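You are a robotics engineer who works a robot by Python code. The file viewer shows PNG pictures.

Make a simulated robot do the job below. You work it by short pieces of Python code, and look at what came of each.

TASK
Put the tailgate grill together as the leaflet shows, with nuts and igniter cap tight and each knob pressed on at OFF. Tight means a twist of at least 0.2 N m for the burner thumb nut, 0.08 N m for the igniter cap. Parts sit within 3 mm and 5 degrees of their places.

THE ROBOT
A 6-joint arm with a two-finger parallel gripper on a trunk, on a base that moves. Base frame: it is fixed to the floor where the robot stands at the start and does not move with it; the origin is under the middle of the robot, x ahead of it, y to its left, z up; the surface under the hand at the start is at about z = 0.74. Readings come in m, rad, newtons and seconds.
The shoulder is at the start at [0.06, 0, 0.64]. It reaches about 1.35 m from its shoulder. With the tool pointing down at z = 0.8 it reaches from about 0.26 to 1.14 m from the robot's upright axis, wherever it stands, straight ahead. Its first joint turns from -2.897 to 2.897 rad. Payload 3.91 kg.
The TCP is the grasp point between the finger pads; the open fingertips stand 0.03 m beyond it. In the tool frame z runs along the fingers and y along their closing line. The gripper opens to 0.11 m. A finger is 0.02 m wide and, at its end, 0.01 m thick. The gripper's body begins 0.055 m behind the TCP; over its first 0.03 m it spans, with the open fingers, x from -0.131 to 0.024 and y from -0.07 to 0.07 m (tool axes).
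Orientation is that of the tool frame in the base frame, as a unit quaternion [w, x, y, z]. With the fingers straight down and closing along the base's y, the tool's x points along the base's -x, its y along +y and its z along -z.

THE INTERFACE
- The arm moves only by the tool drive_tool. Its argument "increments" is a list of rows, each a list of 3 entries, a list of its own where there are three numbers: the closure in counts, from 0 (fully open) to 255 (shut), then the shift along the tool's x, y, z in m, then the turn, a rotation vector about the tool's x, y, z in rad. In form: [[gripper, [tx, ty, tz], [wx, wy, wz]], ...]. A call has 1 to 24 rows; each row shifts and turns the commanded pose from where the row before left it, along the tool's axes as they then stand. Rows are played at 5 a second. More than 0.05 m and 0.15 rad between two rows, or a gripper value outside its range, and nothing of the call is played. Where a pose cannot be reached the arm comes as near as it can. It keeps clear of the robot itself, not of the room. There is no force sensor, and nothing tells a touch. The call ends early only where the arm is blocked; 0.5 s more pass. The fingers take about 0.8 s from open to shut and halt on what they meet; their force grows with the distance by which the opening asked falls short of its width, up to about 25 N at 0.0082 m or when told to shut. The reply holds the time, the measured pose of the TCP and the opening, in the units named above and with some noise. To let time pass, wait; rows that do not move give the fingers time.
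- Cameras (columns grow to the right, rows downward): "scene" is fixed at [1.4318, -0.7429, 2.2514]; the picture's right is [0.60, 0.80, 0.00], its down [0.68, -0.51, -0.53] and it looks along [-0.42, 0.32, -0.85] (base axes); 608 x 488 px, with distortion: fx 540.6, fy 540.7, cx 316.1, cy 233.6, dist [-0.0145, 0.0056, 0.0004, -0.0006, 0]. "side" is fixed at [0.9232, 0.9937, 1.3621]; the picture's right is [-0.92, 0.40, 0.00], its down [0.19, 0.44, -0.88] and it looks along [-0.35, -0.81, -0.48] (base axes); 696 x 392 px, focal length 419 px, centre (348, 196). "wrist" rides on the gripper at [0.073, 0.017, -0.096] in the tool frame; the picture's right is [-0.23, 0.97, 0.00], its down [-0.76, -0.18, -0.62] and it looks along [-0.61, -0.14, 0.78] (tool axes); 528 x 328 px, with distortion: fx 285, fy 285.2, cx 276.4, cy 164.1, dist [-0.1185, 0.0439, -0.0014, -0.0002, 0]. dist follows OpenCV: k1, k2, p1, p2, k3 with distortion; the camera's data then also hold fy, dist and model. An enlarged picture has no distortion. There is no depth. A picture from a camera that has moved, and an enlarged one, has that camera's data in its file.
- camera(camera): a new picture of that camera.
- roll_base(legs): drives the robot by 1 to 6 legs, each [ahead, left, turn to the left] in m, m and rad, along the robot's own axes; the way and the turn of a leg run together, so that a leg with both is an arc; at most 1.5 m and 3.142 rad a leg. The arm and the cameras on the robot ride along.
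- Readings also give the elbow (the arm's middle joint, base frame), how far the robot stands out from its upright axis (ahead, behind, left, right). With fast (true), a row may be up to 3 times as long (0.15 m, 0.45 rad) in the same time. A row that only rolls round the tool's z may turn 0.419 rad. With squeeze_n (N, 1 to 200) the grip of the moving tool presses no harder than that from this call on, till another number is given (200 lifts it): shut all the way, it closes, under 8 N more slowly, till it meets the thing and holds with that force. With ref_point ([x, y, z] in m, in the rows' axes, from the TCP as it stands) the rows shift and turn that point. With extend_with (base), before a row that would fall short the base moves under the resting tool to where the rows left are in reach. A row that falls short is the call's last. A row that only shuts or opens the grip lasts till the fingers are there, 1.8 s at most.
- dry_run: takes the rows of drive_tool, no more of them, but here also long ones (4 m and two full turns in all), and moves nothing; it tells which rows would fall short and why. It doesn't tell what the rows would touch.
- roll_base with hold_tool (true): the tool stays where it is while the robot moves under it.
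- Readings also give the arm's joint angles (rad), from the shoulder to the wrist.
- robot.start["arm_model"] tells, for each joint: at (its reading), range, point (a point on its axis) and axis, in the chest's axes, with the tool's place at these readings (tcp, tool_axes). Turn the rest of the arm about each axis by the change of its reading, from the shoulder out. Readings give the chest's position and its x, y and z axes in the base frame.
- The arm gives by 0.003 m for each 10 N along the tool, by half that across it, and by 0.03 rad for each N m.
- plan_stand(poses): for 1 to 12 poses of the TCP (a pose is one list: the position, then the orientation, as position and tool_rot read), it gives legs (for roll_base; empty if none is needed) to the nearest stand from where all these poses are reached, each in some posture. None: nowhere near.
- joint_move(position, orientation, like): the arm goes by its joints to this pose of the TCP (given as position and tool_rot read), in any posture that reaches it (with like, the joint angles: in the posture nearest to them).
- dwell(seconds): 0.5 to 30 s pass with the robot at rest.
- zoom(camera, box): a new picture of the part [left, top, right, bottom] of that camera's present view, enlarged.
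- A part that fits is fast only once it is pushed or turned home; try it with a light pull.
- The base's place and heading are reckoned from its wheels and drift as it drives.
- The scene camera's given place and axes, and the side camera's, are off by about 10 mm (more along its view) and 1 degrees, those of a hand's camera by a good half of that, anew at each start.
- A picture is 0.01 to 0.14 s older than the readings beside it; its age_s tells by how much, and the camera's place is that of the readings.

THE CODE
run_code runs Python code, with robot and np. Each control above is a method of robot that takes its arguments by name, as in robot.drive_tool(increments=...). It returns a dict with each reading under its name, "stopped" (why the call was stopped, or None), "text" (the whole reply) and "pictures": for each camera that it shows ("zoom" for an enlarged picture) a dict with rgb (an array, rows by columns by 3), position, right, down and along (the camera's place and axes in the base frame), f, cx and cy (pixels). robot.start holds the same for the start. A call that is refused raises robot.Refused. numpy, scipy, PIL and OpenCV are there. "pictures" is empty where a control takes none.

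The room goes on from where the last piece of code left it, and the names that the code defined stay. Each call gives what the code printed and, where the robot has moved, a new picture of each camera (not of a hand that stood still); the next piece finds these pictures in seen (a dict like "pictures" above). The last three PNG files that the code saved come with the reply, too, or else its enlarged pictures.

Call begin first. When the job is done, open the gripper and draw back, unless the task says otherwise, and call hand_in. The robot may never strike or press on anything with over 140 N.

Request:
begin()

```text
The code runs in /workdir/runs/start0.
clock: 0.0
position: [0.4746, -0.2769, 1.1451]
tool_rot: [-0.001, 0.0, 1.0, -0.001]
gripper_width: 0.1101
joint angles: [0.588, -0.147, 0.0, 1.583, 0.0, 1.703, -0.588]
elbow: [0.0266, 0.0231, 1.2312]
robot x, y, heading: [0.0003, -0.0015, -0.0]
stands out: [0.608, 0.305, 0.305, 0.346]
chest position: [0.0613, -0.0004, 0.6394]
chest axes: [[1.0, 0.0, -0.002], [0.0, 1.0, 0.0007], [0.002, -0.0007, 1.0]]
at 0 s; pictures: scene, wrist, side
```

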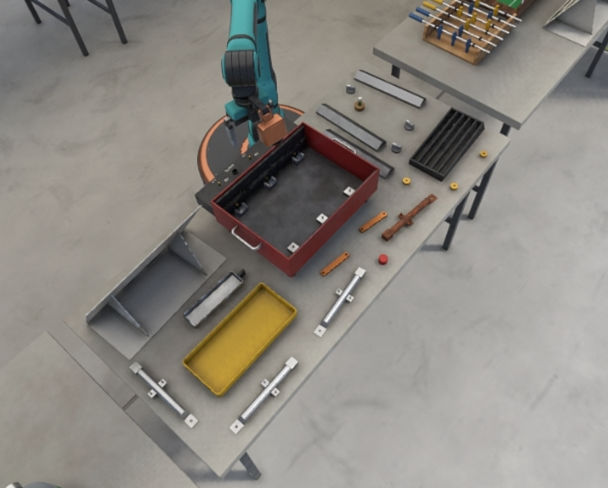

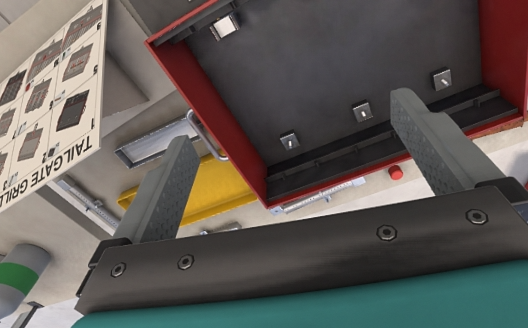

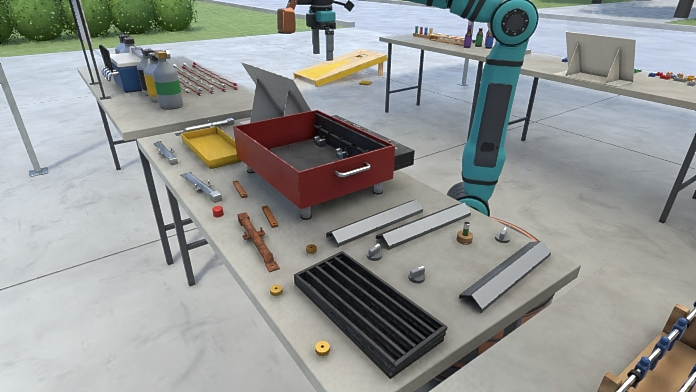

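```python
import pprint
print(robot.start.keys())
pprint.pprint({k:v for k,v in robot.start.items() if k not in ('pictures',)})
for k,p in robot.start['pictures'].items():
    print(k,{a:b for a,b in p.items() if a!='rgb'})
r=robot.zoom(camera='scene',box=[180,100,400,290])
r=robot.zoom(camera='scene',box=[300,50,520,250])
r=robot.zoom(camera='scene',box=[80,220,400,470])
```

```text
dict_keys(['stopped', 'text', 'clock', 'position', 'tool_rot', 'gripper_width', 'joint angles', 'elbow', 'robot x, y, heading', 'stands out', 'chest position', 'chest axes', 'pictures', 'arm_model'])
{'arm_model': {'at': [0.5887,
                      -0.14626,
                      0.0,
                      1.58284,
                      -0.00052,
                      1.70327,
                      -0.58887],
               'axis': [[0.002, -0.0007, -1.0],
                        [0.5553, 0.8317, 0.0005],
                        [0.0, 0.0, 0.0],
                        [0.5553, 0.8317, 0.0005],
                        [0.8239, -0.5502, 0.1359],
                        [0.5553, 0.8316, 0.0],
                        [0.0032, -0.0021, -1.0]],
               'point': [[-0.001, 0.0004, -0.1494],
                         [-0.0013, 0.0005, 0.0006],
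                         [-0.0232, 0.015, 0.1765],
                         [-0.0363, 0.0235, 0.5938],
                         [0.1027, -0.0694, 0.6634],
                         [0.4093, -0.2741, 0.7139],
                         [0.4095, -0.2742, 0.6439]],
               'range': [[-2.86234, 2.86234],
                         [-1.46608, 2.05949],
                         [0.0, 0.0],
                         [0.03491, 2.56563],
                         [-2.86234, 2.86234],
                         [-2.00713, 2.00713],
                         [-3.00197, 3.00197]],
               'slides': [False, False, False, False, False, False, False],
               'tcp': [0.4099, -0.2745, 0.5089],
               'tool_axes': [[-1.0, -0.0001, -0.0032],
                             [-0.0001, 1.0, -0.0021],
                             [0.0032, -0.0021, -1.0]]},
 'chest axes': [[1.0, 0.0, -0.002], [0.0, 1.0, 0.0007], [0.002, -0.0007, 1.0]],
 'chest position': [0.0613, -0.0004, 0.6394],
 'clock': 0.0,
 'elbow': [0.0266, 0.0231, 1.2312],
 'gripper_width': 0.1101,
 'joint angles': [0.588, -0.147, 0.0, 1.583, 0.0, 1.703, -0.588],
 'position': [0.4746, -0.2769, 1.1451],
 'robot x, y, heading': [0.0003, -0.0015, -0.0],
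 'stands out': [0.608, 0.305, 0.305, 0.346],
 'stopped': None,
 'text': 'clock: 0.0\n'
         'position: [0.4746, -0.2769, 1.1451]\n'
         'tool_rot: [-0.001, 0.0, 1.0, -0.001]\n'
         'gripper_width: 0.1101\n'
         'joint angles: [0.588, -0.147, 0.0, 1.583, 0.0, 1.703, -0.588]\n'
         'elbow: [0.0266, 0.0231, 1.2312]\n'
         'robot x, y, heading: [0.0003, -0.0015, -0.0]\n'
         'stands out: [0.608, 0.305, 0.305, 0.346]\n'
         'chest position: [0.0613, -0.0004, 0.6394]\n'
         'chest axes: [[1.0, 0.0, -0.002], [0.0, 1.0, 0.0007], [0.002, '
         '-0.0007, 1.0]]',
 'tool_rot': [-0.001, 0.0, 1.0, -0.001]}
scene {'position': array([ 1.4318, -0.7429,  2.2514]), 'right': array([0.6019, 0.7986, 0.    ]), 'down': array([ 0.6796, -0.5122, -0.5251]), 'along': array([-0.4194,  0.3161, -0.851 ]), 'f': 540.6, 'cx': 316.1, 'cy': 233.6, 'fy': 540.7, 'dist': array([-0.0145,  0.0056,  0.0004, -0.0006,  0.    ]), 'model': 'radial', 'age_s': 0.025}
wrist {'position': array([ 0.403 , -0.2593,  1.242 ]), 'right': array([ 0.2248,  0.9744, -0.0011]), 'down': array([ 0.7629, -0.1753,  0.6224]), 'along': array([ 0.6062, -0.1408, -0.7827]), 'f': 285.0, 'cx': 276.4, 'cy': 164.1, 'fy': 285.2, 'dist': array([-0.1185,  0.0439, -0.0014, -0.0002,  0.    ]), 'model': 'radial', 'age_s': 0.029}
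side {'position': array([0.9232, 0.9937, 1.3621]), 'right': array([-0.9183,  0.3959,  0.    ]), 'down': array([ 0.1895,  0.4397, -0.8779]), 'along': array([-0.3476, -0.8062, -0.4788]), 'f': 419.1, 'cx': 348.0, 'cy': 196.0, 'age_s': 0.049}
at 0 s; pictures: 002_zoom.png, 003_zoom.png, 004_zoom.png
```

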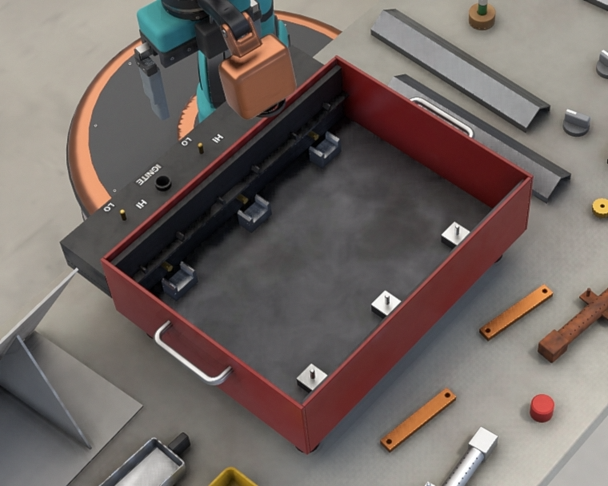

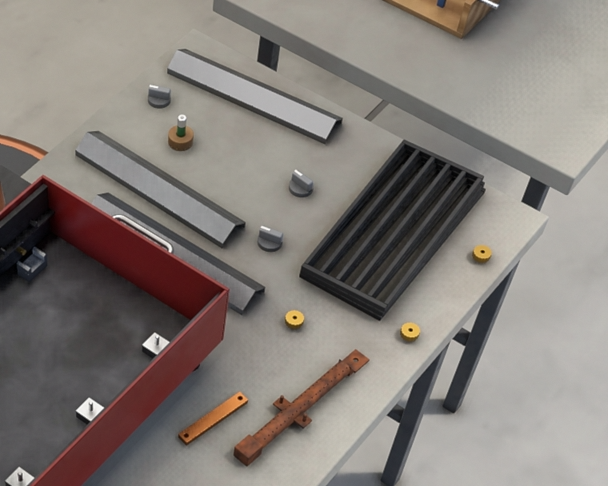

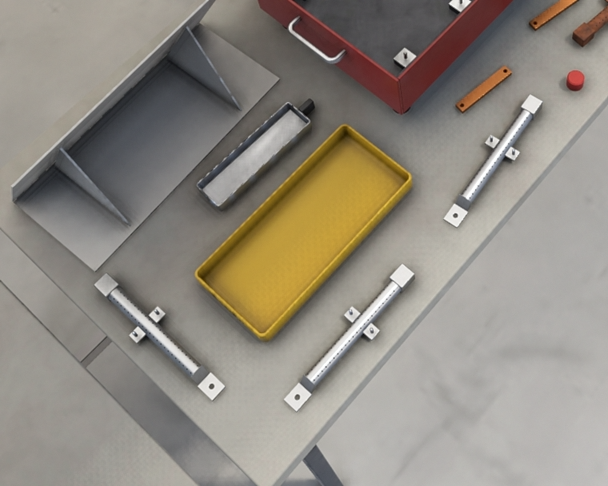

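```python
import numpy as np, cv2, time
from PIL import Image, ImageDraw
from scipy.spatial.transform import Rotation as Rot
np.set_printoptions(precision=4,suppress=True,linewidth=150)
S={'last':robot.start,'g':0}
def q2R(q): return Rot.from_quat([q[1],q[2],q[3],q[0]]).as_matrix()
def R2q(R):
    q=Rot.from_matrix(R).as_quat(); return [float(q[3]),float(q[0]),float(q[1]),float(q[2])]
def ray(p,u,v):
    fx=p['f']; fy=p.get('fy',fx)
    if p.get('dist') is not None and np.any(np.array(p['dist'])!=0):
        K=np.array([[fx,0,p['cx']],[0,fy,p['cy']],[0,0,1.]])
        xy=cv2.undistortPointsIter(np.array([[[u,v]]],float),K,np.array(p['dist'],float),None,None,(cv2.TERM_CRITERIA_COUNT|cv2.TERM_CRITERIA_EPS,50,1e-9))[0,0]
    else: xy=((u-p['cx'])/fx,(v-p['cy'])/fy)
    d=xy[0]*np.array(p['right'])+xy[1]*np.array(p['down'])+np.array(p['along'])
    return np.array(p['position'],float),d/np.linalg.norm(d)
def onz(p,u,v,z):
    o,d=ray(p,u,v); return o+d*(z-o[2])/d[2]
def proj(p,X):
    X=np.array(X,float)-np.array(p['position'])
    x=X@np.array(p['right']);y=X@np.array(p['down']);z=X@np.array(p['along'])
    x=x/z;y=y/z
    if p.get('dist') is not None:
        k1,k2,p1,p2,k3=p['dist']; r2=x*x+y*y; f=1+k1*r2+k2*r2*r2+k3*r2**3
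        x,y=x*f+2*p1*x*y+p2*(r2+2*x*x), y*f+p1*(r2+2*y*y)+2*p2*x*y
    return np.stack([p['f']*x+p['cx'],p.get('fy',p['f'])*y+p['cy']],-1)
def tri(obs):
    A=np.zeros((3,3));b=np.zeros(3);rs=[]
    for p,u,v in obs:
        o,d=ray(p,u,v);M=np.eye(3)-np.outer(d,d);A+=M;b+=M@o;rs.append((o,M))
    X=np.linalg.solve(A,b)
    return X,np.array([np.linalg.norm(M@(X-o)) for o,M in rs])
def zoom(cam,box):
    return robot.zoom(camera=cam,box=[int(b) for b in box])['pictures']['zoom']
def cam(c): return robot.camera(camera=c)['pictures'][c]
cnt=[0]
def save(img,name=None,rot=False,scale=1):
    a=img['rgb'] if isinstance(img,dict) else img
    a=np.ascontiguousarray(np.array(a).astype(np.uint8))
    if rot: a=a[::-1,::-1]
    if scale!=1: a=cv2.resize(a,None,fx=scale,fy=scale,interpolation=cv2.INTER_CUBIC)
    cnt[0]+=1
    Image.fromarray(a).save(name or f'im{cnt[0]}.png')
z=zoom('wrist',[0,0,200,220]); print({a:b for a,b in z.items() if a!='rgb'}, z['rgb'].shape)
save(z,rot=True,scale=2)
sc=robot.start['pictures']['scene']
for n,(u,v) in dict(l1=(87,321),l2=(130,359),l3=(226,259),grill=(292,277),tc=(222,475),tc2=(509,140),tc3=(365,61)).items(): print(n,onz(sc,u,v,0.74))
```

```text
{'position': array([ 0.403 , -0.2593,  1.242 ]), 'right': array([ 0.2248,  0.9744, -0.0011]), 'down': array([ 0.7629, -0.1753,  0.6224]), 'along': array([ 0.6062, -0.1408, -0.7827]), 'f': 393.0, 'cx': 415.0, 'cy': 244.0, 'age_s': 0.029} (328, 528, 3)
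l1 [ 0.5196 -0.9139  0.74  ]
l2 [ 0.7032 -0.8643  0.74  ]
l3 [ 0.5899 -0.4686  0.74  ]
grill [ 0.769  -0.3378  0.74  ]
tc [ 1.1253 -0.8157  0.74  ]
tc2 [0.7913 0.6313 0.74  ]
tc3 [0.1435 0.4794 0.74  ]
at 0 s; pictures: im1.png
```

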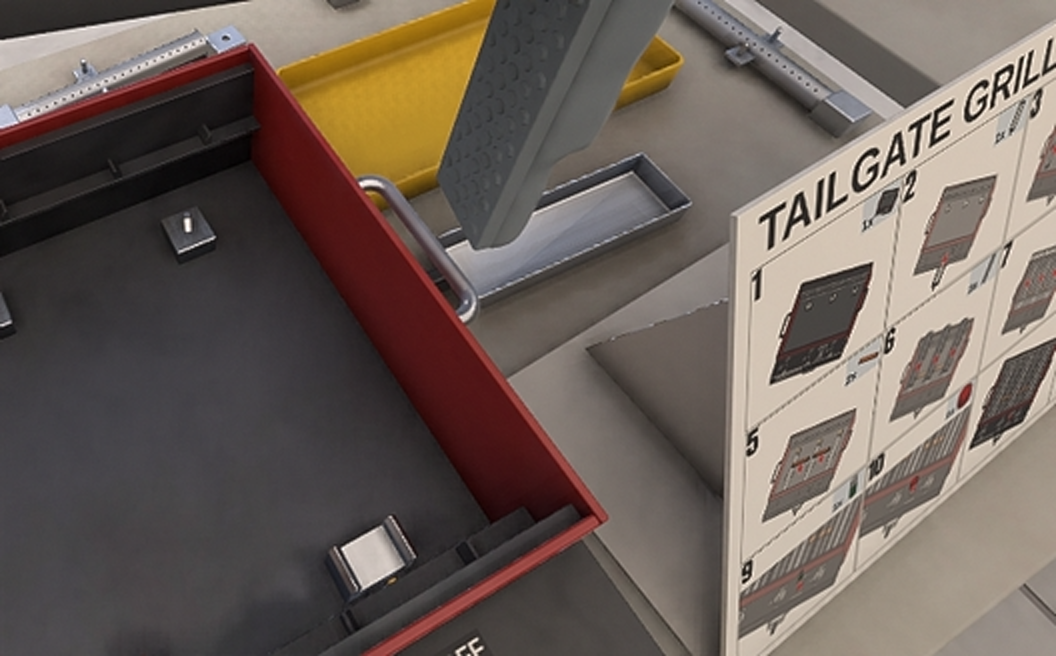

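```python
P=robot.start['pictures']
print(tri([(P['wrist'],100,147),(P['scene'],200,208),(P['side'],292,78)]))
print(tri([(P['scene'],87,319),(P['side'],243,64)]))
# grill corners (top)
print(tri([(P['wrist'],146,41),(P['scene'],212,201),(P['side'],314,111)]))
print(tri([(P['wrist'],267,207),(P['scene'],290,259),(P['side'],234,125)]))
print(tri([(P['scene'],378,169),(P['side'],298,171)]))
print(tri([(P['scene'],303,123),(P['side'],395,147)]))
R0=np.diag([-1.,1,-1])
def Rz(a): return Rot.from_euler('z',a,degrees=True).as_matrix()
def Ry(a): return Rot.from_euler('y',a,degrees=True).as_matrix()
def Rx(a): return Rot.from_euler('x',a,degrees=True).as_matrix()
def RD(yaw=0,pitch=0,roll=0):
    # yaw about base z; pitch>0 tilts fingers toward the yaw heading
    return Rz(yaw)@Ry(-pitch)@Rx(roll)@R0
S['p']=np.array(robot.start['position']); S['R']=q2R(robot.start['tool_rot'])
def meas(r=None):
    r=r or S['last']; return np.array(r['position']),q2R(r['tool_rot'])
def mkrows(p0,R0_,p1,R1,g,step=0.04,astep=0.12,n=None):
    rv=Rot.from_matrix(R0_.T@R1).as_rotvec(); d=np.array(p1,float)-p0
    if n is None: n=max(1,int(np.ceil(max(np.linalg.norm(d)/step,np.linalg.norm(rv)/astep)-1e-9)))
    rows=[];R=R0_.copy()
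    for i in range(n):
        rows.append([int(g),[float(x) for x in R.T@d/n],[float(x) for x in rv/n]])
        R=R@Rot.from_rotvec(rv/n).as_matrix()
    return rows
def show(r):
    p,R=meas(r); 
    e=Rot.from_matrix(R@S['R'].T).as_rotvec()
    print('t',r['clock'],'p',p,'err',(p-S['p'])*1000,'rot err deg',np.degrees(e).round(2),'w',r['gripper_width'],'stop',r['stopped'])
def drive(rows,quiet=False,**kw):
    for i in range(0,len(rows),24):
        ch=rows[i:i+24]
        r=robot.drive_tool(increments=ch,**kw); S['last']=r
        for g,t,w in ch:
            S['p']=S['p']+S['R']@np.array(t); S['R']=S['R']@Rot.from_rotvec(w).as_matrix(); S['g']=g
        if r['stopped']:
            print('STOPPED',r['text']); S['p'],S['R']=meas(r); raise RuntimeError('stopped')
    if not quiet: show(r)
    return r
def go(p=None,R=None,g=None,step=0.04,astep=0.12,n=None,quiet=False,**kw):
    p=S['p'] if p is None else np.array(p,float); R=S['R'] if R is None else R; g=S['g'] if g is None else g
    return drive(mkrows(S['p'],S['R'],p,R,g,step,astep,n),quiet=quiet,**kw)
def dry(p,R):
    rv=Rot.from_matrix(S['R'].T@R).as_rotvec()
    r=robot.dry_run(increments=[[S['g'],[float(x) for x in S['R'].T@(np.array(p)-S['p'])],[float(x) for x in rv]]]); print(r['text'])
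dry([0.3,-0.62,1.1],RD(-15,35))
```

```text
(array([ 0.5245, -0.4825,  1.0011]), array([0.0002, 0.0231, 0.0232]))
(array([ 0.6288, -0.8843,  0.9839]), array([0.0282, 0.0282]))
(array([ 0.4574, -0.4251,  0.8954]), array([0.0068, 0.0173, 0.0126]))
(array([ 0.7636, -0.3548,  0.9002]), array([0.0061, 0.0237, 0.021 ]))
(array([0.6744, 0.064 , 0.9034]), array([0.0168, 0.0168]))
(array([0.3609, 0.0004, 0.8919]), array([0.0183, 0.0183]))
every row is in reach
at 0 s; pictures: scene, wrist, side
```

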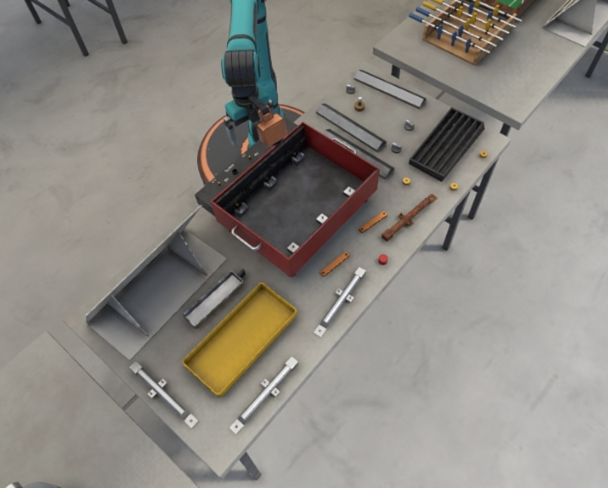

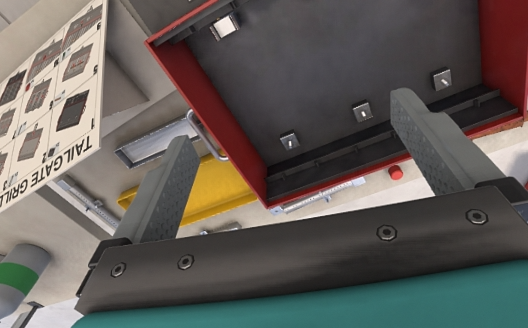

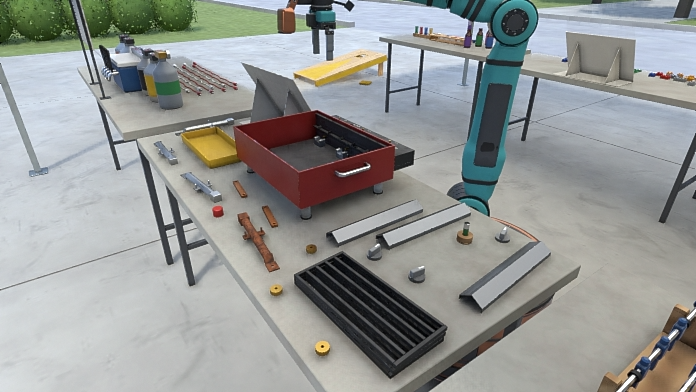

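```python
CAM=np.array([0.073,0.017,-0.096])
R=RD(13,42)
pc=np.array([0.2,-0.75,1.04]); p=pc-R@CAM; print(p)
dry([0.3,-0.45,1.15],RD(0,20))
dry(p,R)
go([0.3,-0.45,1.15],RD(0,10))
go([p[0],p[1],1.13],R)
go(p,R)
print(S['last']['joint angles'])
```

```text
[ 0.3193 -0.7399  1.0175]
every row is in reach
every row is in reach
t 2.8 p [ 0.2988 -0.4477  1.1502] err [-1.2  2.3  0.2] rot err deg [ 0.21 -0.1   0.25] w 0.1101 stop None
t 5.1 p [ 0.317  -0.7375  1.1315] err [-2.2735  2.4107  1.5   ] rot err deg [-0.1  -0.14  0.12] w 0.1101 stop None
t 7.0 p [ 0.319  -0.7396  1.017 ] err [-0.2735  0.3107 -0.5046] rot err deg [ 0.05 -0.12  0.05] w 0.1101 stop None
[1.41, 0.312, 0.0, 1.372, 0.735, 1.527, -1.7]
at 7 s; pictures: scene, wrist, side
```

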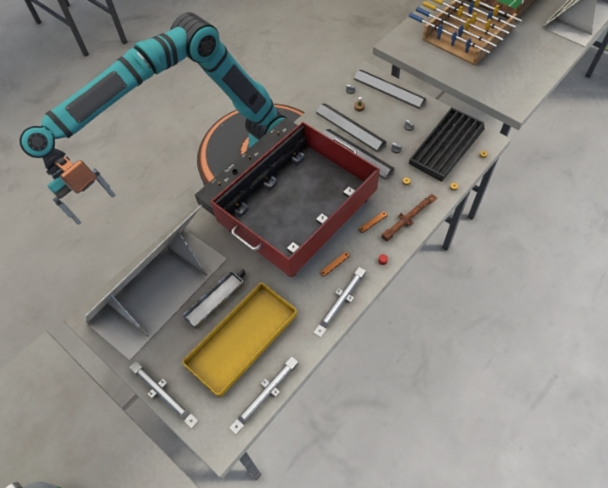

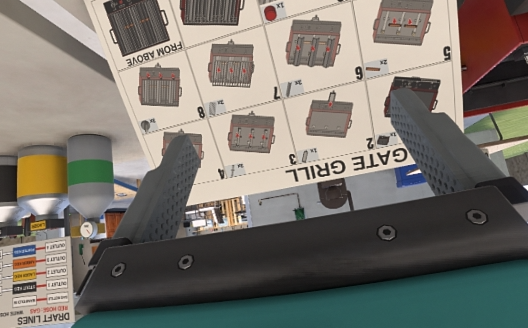

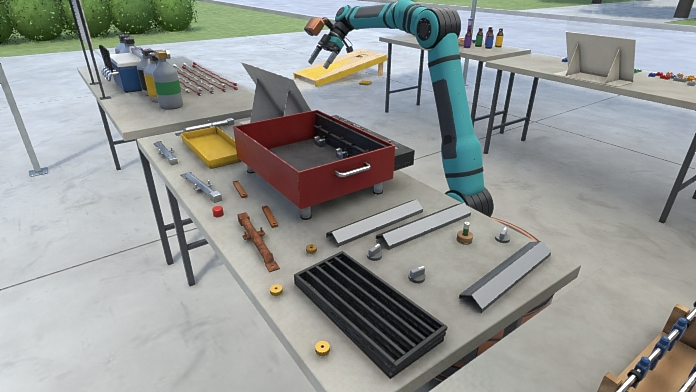

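```python
def zs(box,cam_='wrist',scale=1):
    z=zoom(cam_,box); return z
def grid(zl,cols=2,rot=True,scale=1.0,name=None):
    ims=[(z['rgb'] if isinstance(z,dict) else z) for z in zl]
    ims=[i[::-1,::-1] if rot else i for i in ims]
    while len(ims)%cols: ims.append(np.zeros_like(ims[0]))
    a=np.vstack([np.hstack(ims[i:i+cols]) for i in range(0,len(ims),cols)])
    save(a,scale=scale,name=name)
for b in [[275,75,385,168],[200,85,310,180],[355,0,465,75]]:
    save(zs(b),rot=True,scale=2)
```

```text
at 7 s; pictures: im2.png, im3.png, im4.png
```

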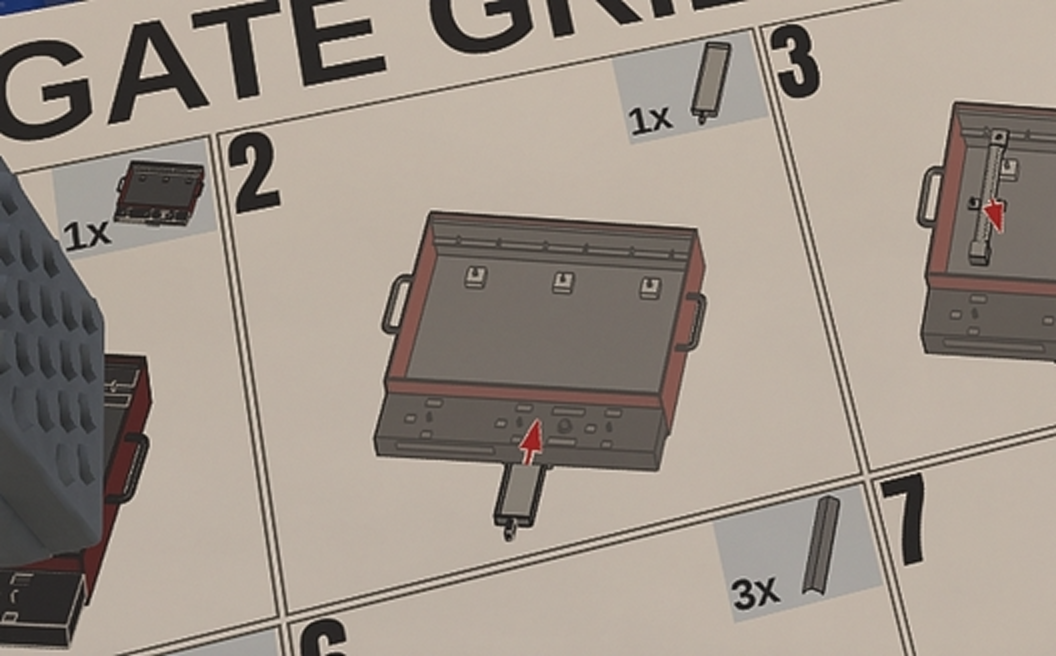

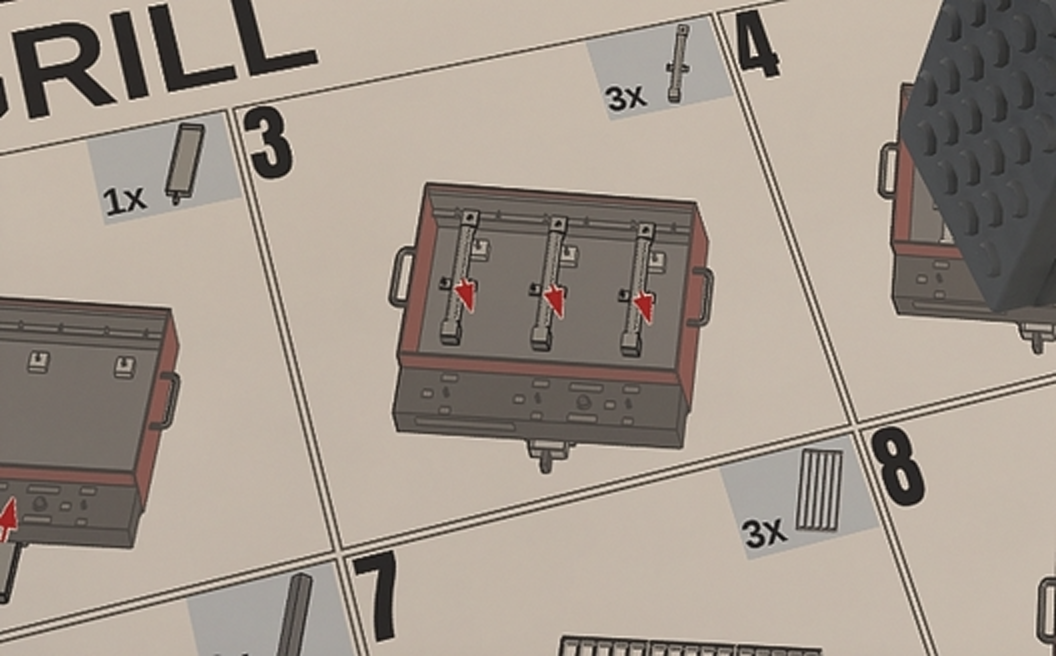

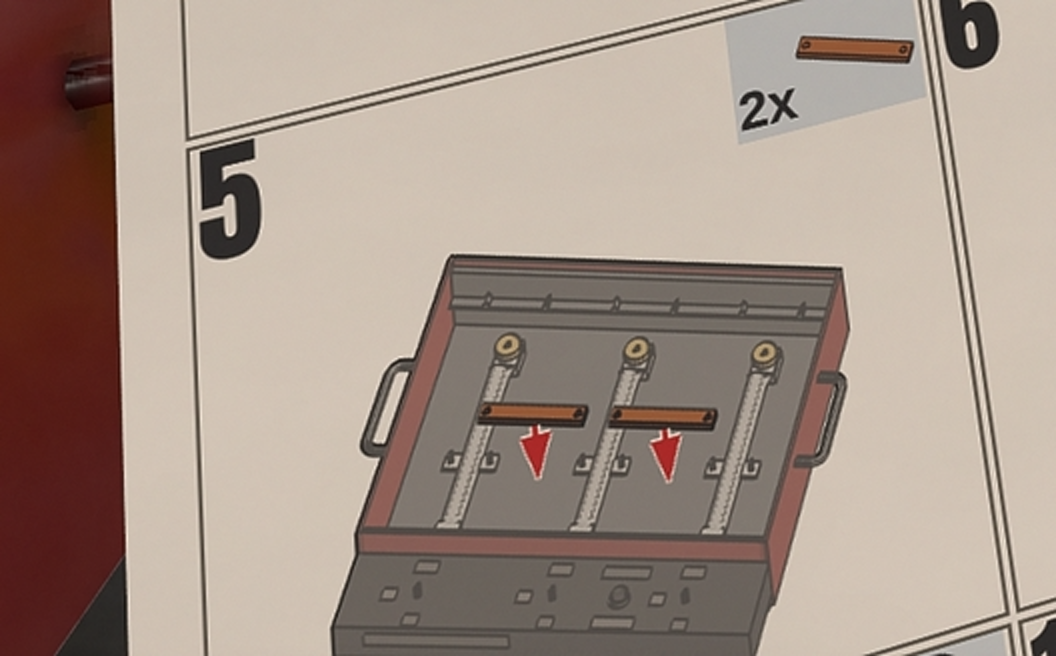

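```python
for b in [[265,5,375,95],[185,25,295,110],[110,45,220,130]]:
    save(zs(b),rot=True,scale=2)
```

```text
at 7 s; pictures: im5.png, im6.png, im7.png
```

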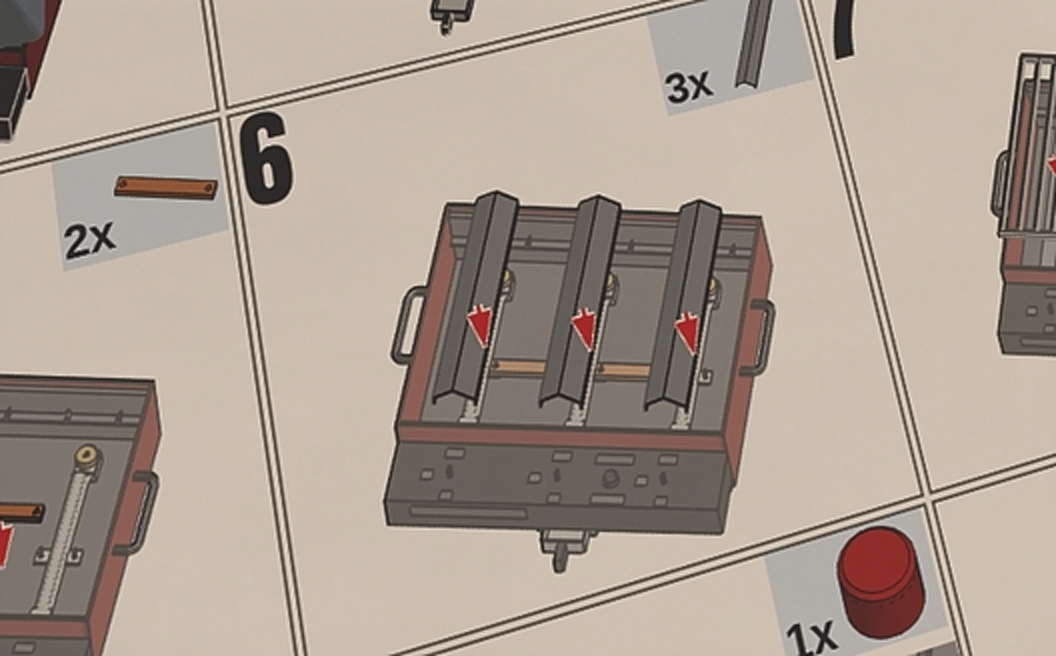

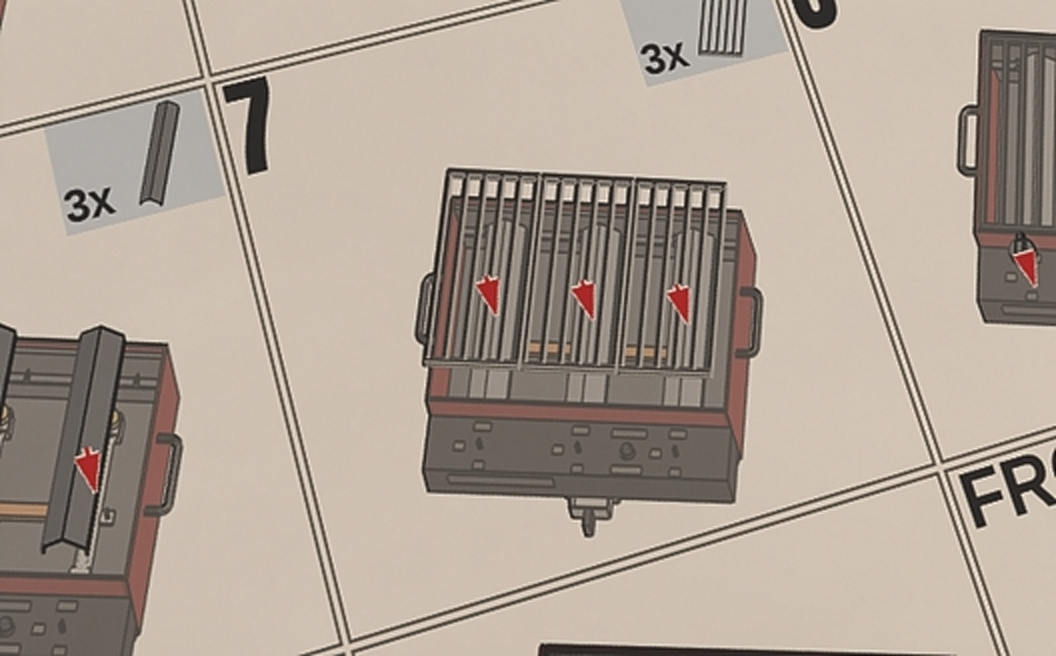

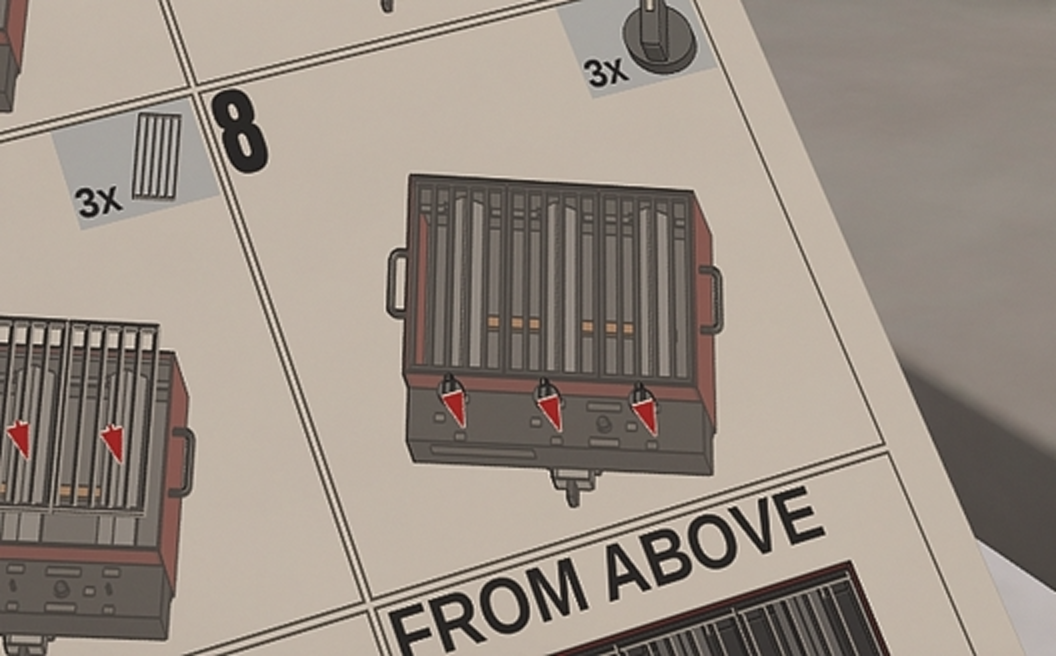

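```python
R=RD(13,22)
pc=np.array([0.2,-0.76,1.04]); p=pc-R@CAM; print(p)
go(p,R)
save(cam('wrist'),rot=True,scale=2)
```

```text
[ 0.3048 -0.7532  0.9783]
t 8.3 p [ 0.3035 -0.7525  0.9799] err [-1.3144  0.7489  1.5634] rot err deg [ 0.09 -0.16 -0.12] w 0.1101 stop None
at 8 s; pictures: scene, wrist, side, im8.png
```

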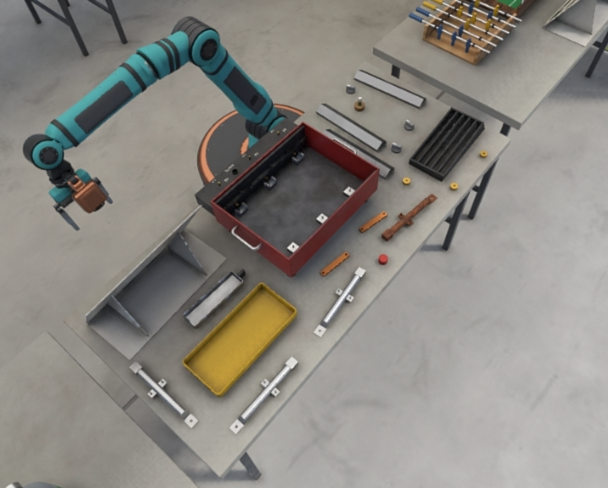

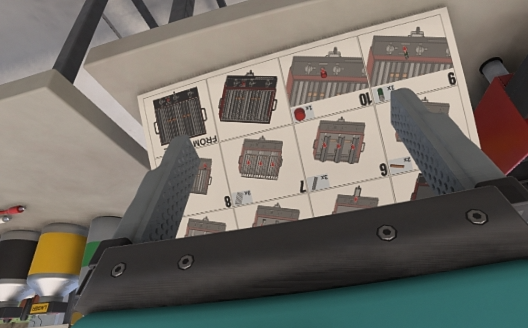

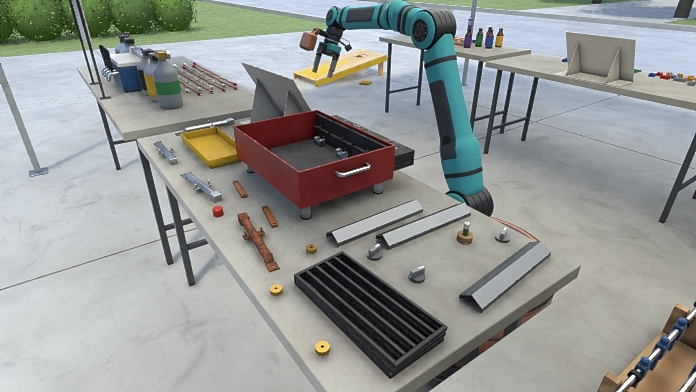

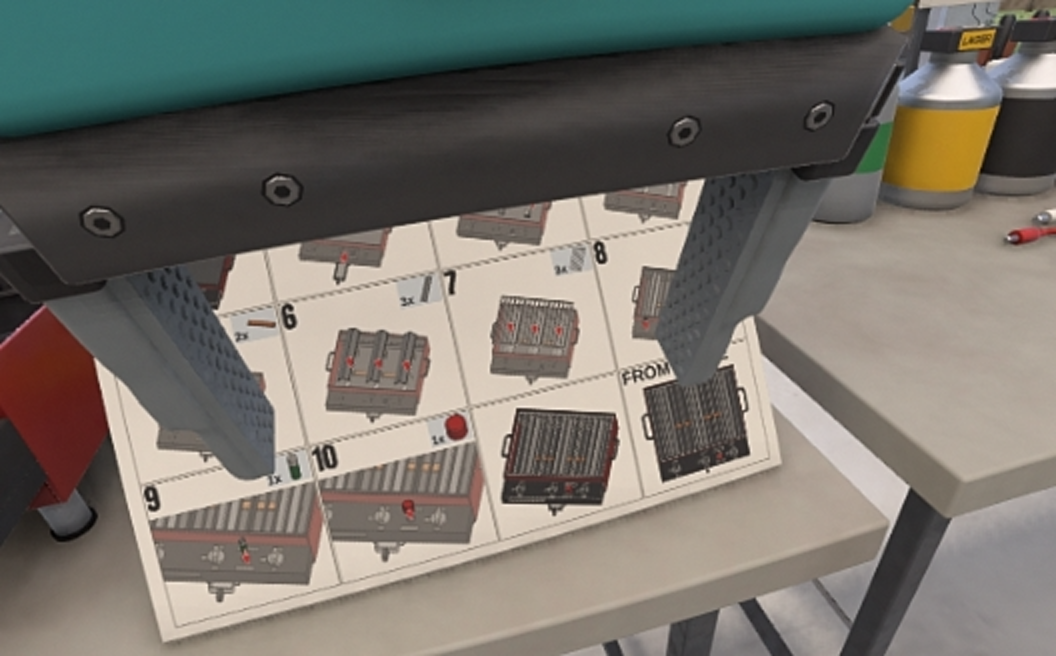

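```python
for b in [[360,20,465,108],[275,35,380,125],[200,62,295,132]]:
    save(zs(b),rot=True,scale=2)
```

```text
at 8 s; pictures: im9.png, im10.png, im11.png
```

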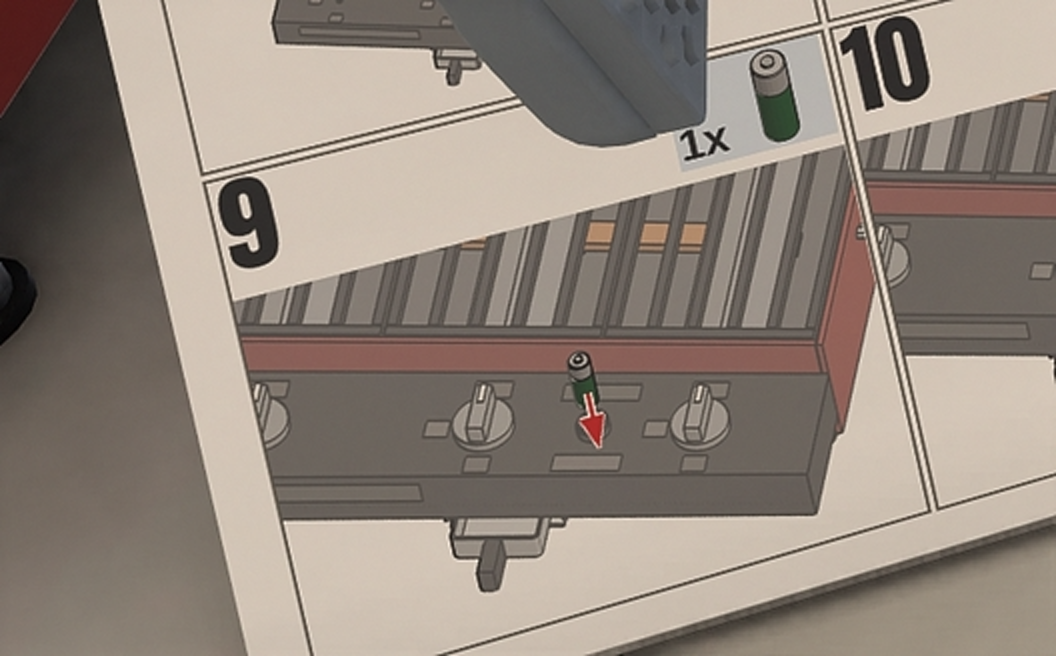

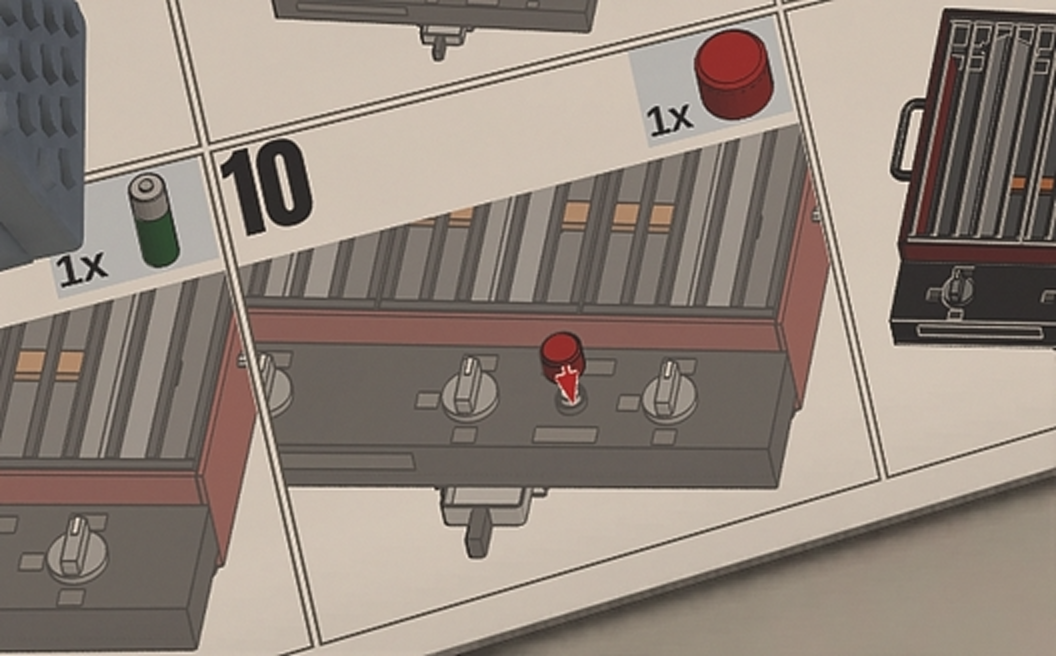

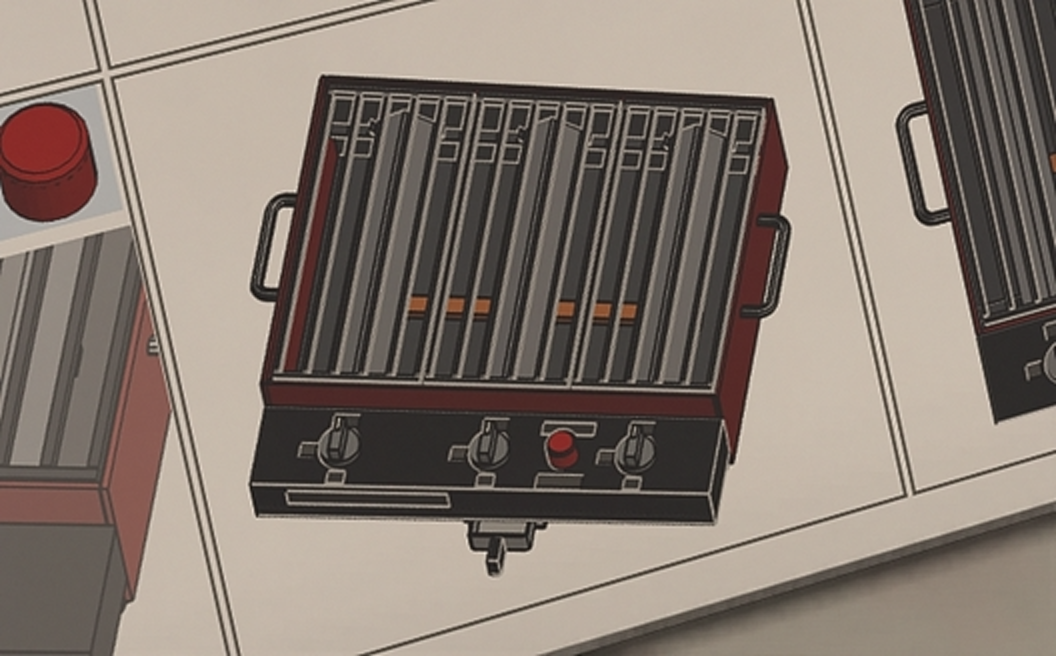

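```python
def zat(X,half=45,cam_='wrist',p=None):
    p=p or cam(cam_); u,v=proj(p,X); H,W=p['rgb'].shape[:2]
    hw=half; hh=half*H/W
    u=np.clip(u,hw,W-hw); v=np.clip(v,hh,H-hh)
    return zoom(cam_,[round(u-hw),round(v-hh),round(u+hw),round(v+hh)])
R=RD(13,25)
pc=np.array([0.25,-0.86,1.0]); p=pc-R@CAM; print(p)
go(p,R)
save(cam('wrist'),rot=True,scale=2)
```

```text
[ 0.3578 -0.8526  0.9438]
t 9.5 p [ 0.3576 -0.8492  0.943 ] err [-0.2205  3.3549 -0.8456] rot err deg [0.14 0.13 0.09] w 0.1101 stop None
at 10 s; pictures: scene, wrist, side, im12.png
```

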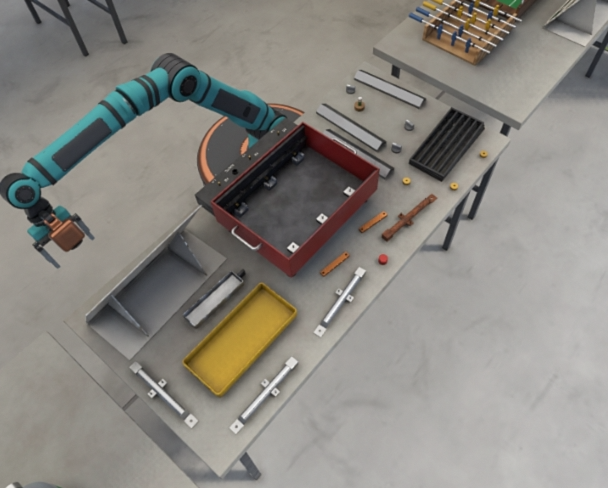

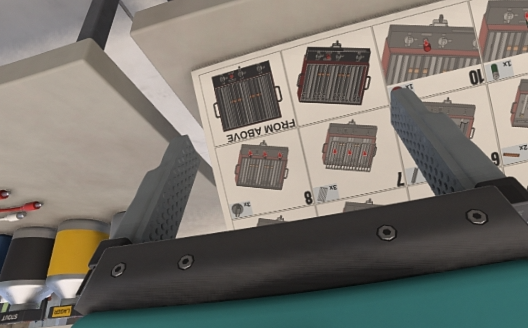

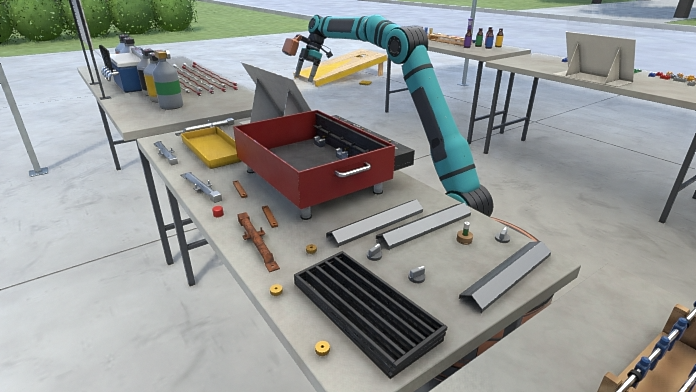

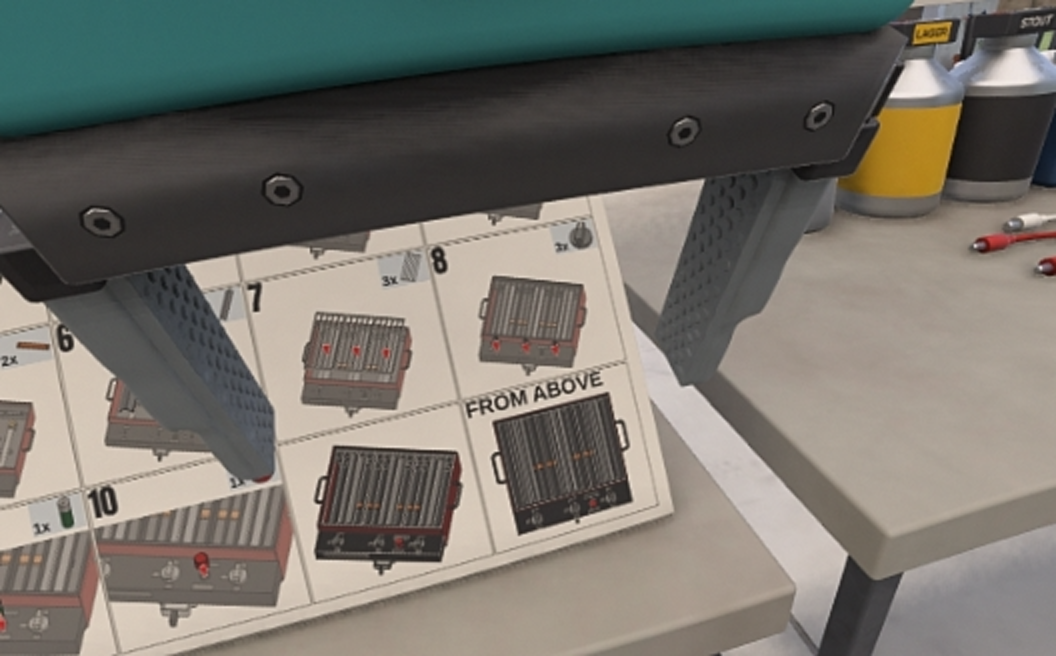

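```python
save(zs([195,52,305,140]),rot=True,scale=2)
R=RD(13,50)
pc=np.array([0.25,-0.88,1.04]); p=pc-R@CAM; print(p)
go(p,R)
w=cam('wrist'); save(w,rot=True,scale=2)
save(zat([0.585,-0.835,0.935],65,p=w),rot=True,scale=2)
```

```text
[ 0.3712 -0.8695  1.0342]
t 10.9 p [ 0.3699 -0.867   1.0326] err [-1.3005  2.4658 -1.6136] rot err deg [ 0.15  0.03 -0.01] w 0.1101 stop None
at 11 s; pictures: scene, wrist, side, im13.png, im14.png, im15.png
```

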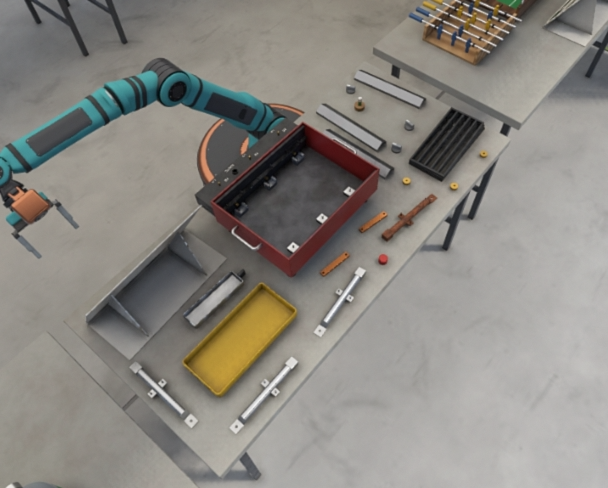

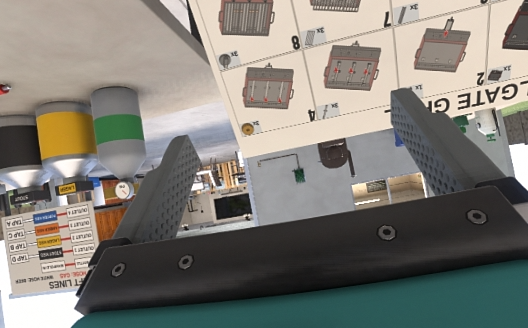

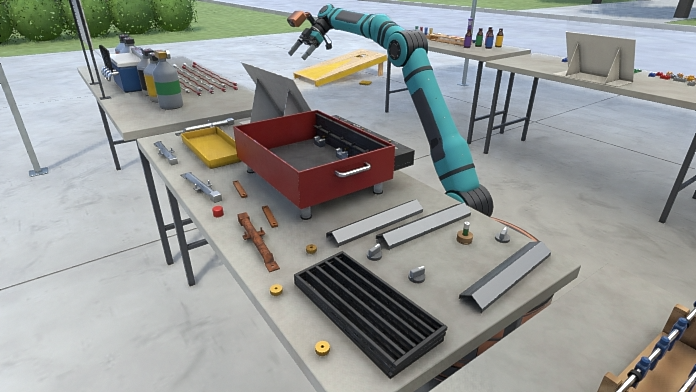

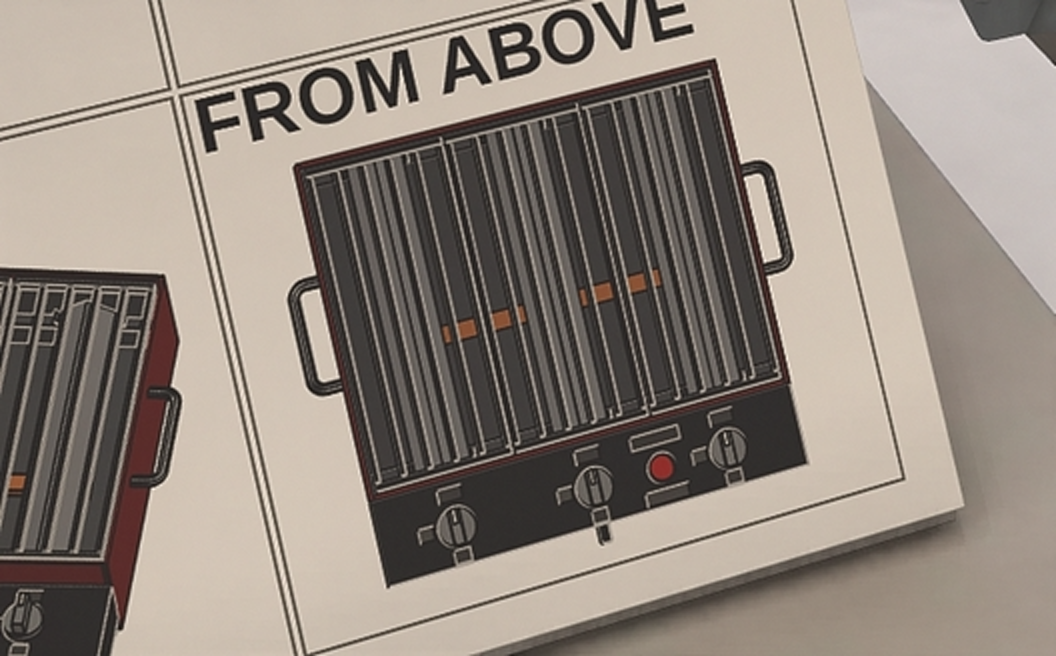

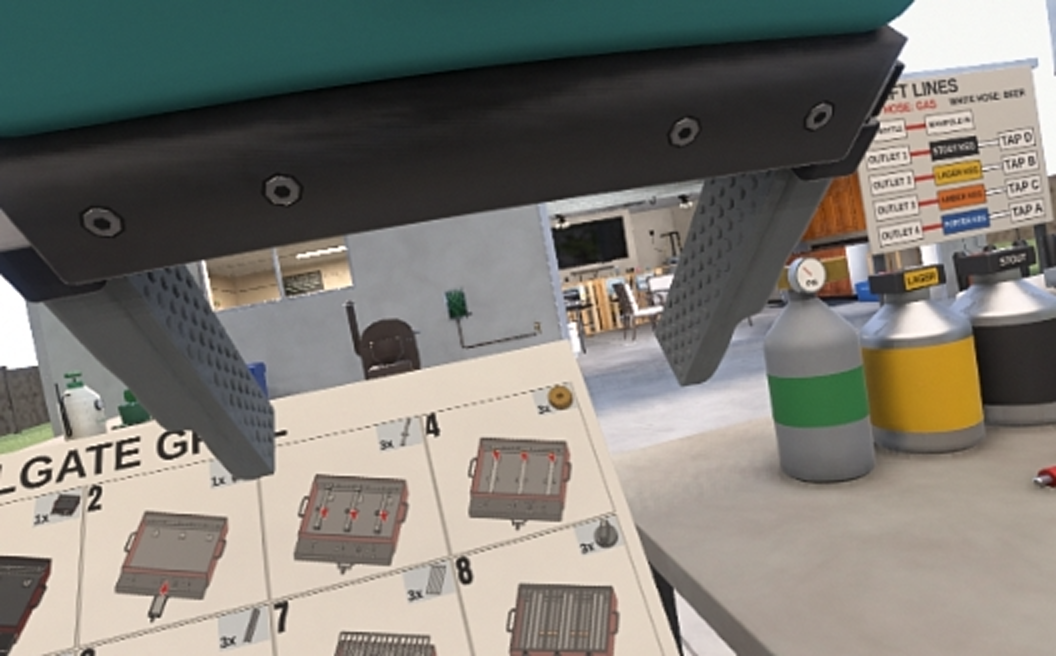

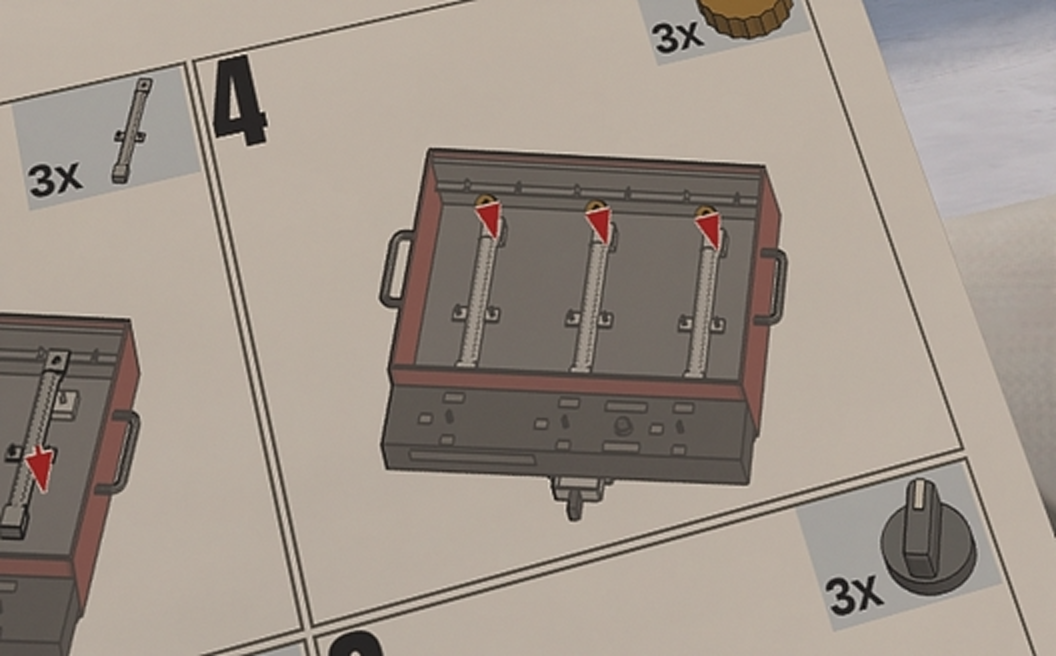

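```python
R=RD(13,45)
pc=np.array([0.17,-0.62,1.04]); p=pc-R@CAM; print(p)
go(p,R)
w=cam('wrist'); save(w,rot=True,scale=2)
save(zat([0.51,-0.54,0.935],65,p=w),rot=True,scale=2)
```

```text
[ 0.2903 -0.6097  1.0237]
t 12.8 p [ 0.2875 -0.6068  1.0241] err [-2.7624  2.8824  0.3635] rot err deg [ 0.02 -0.23 -0.07] w 0.1101 stop None
at 13 s; pictures: scene, wrist, side, im16.png, im17.png
```

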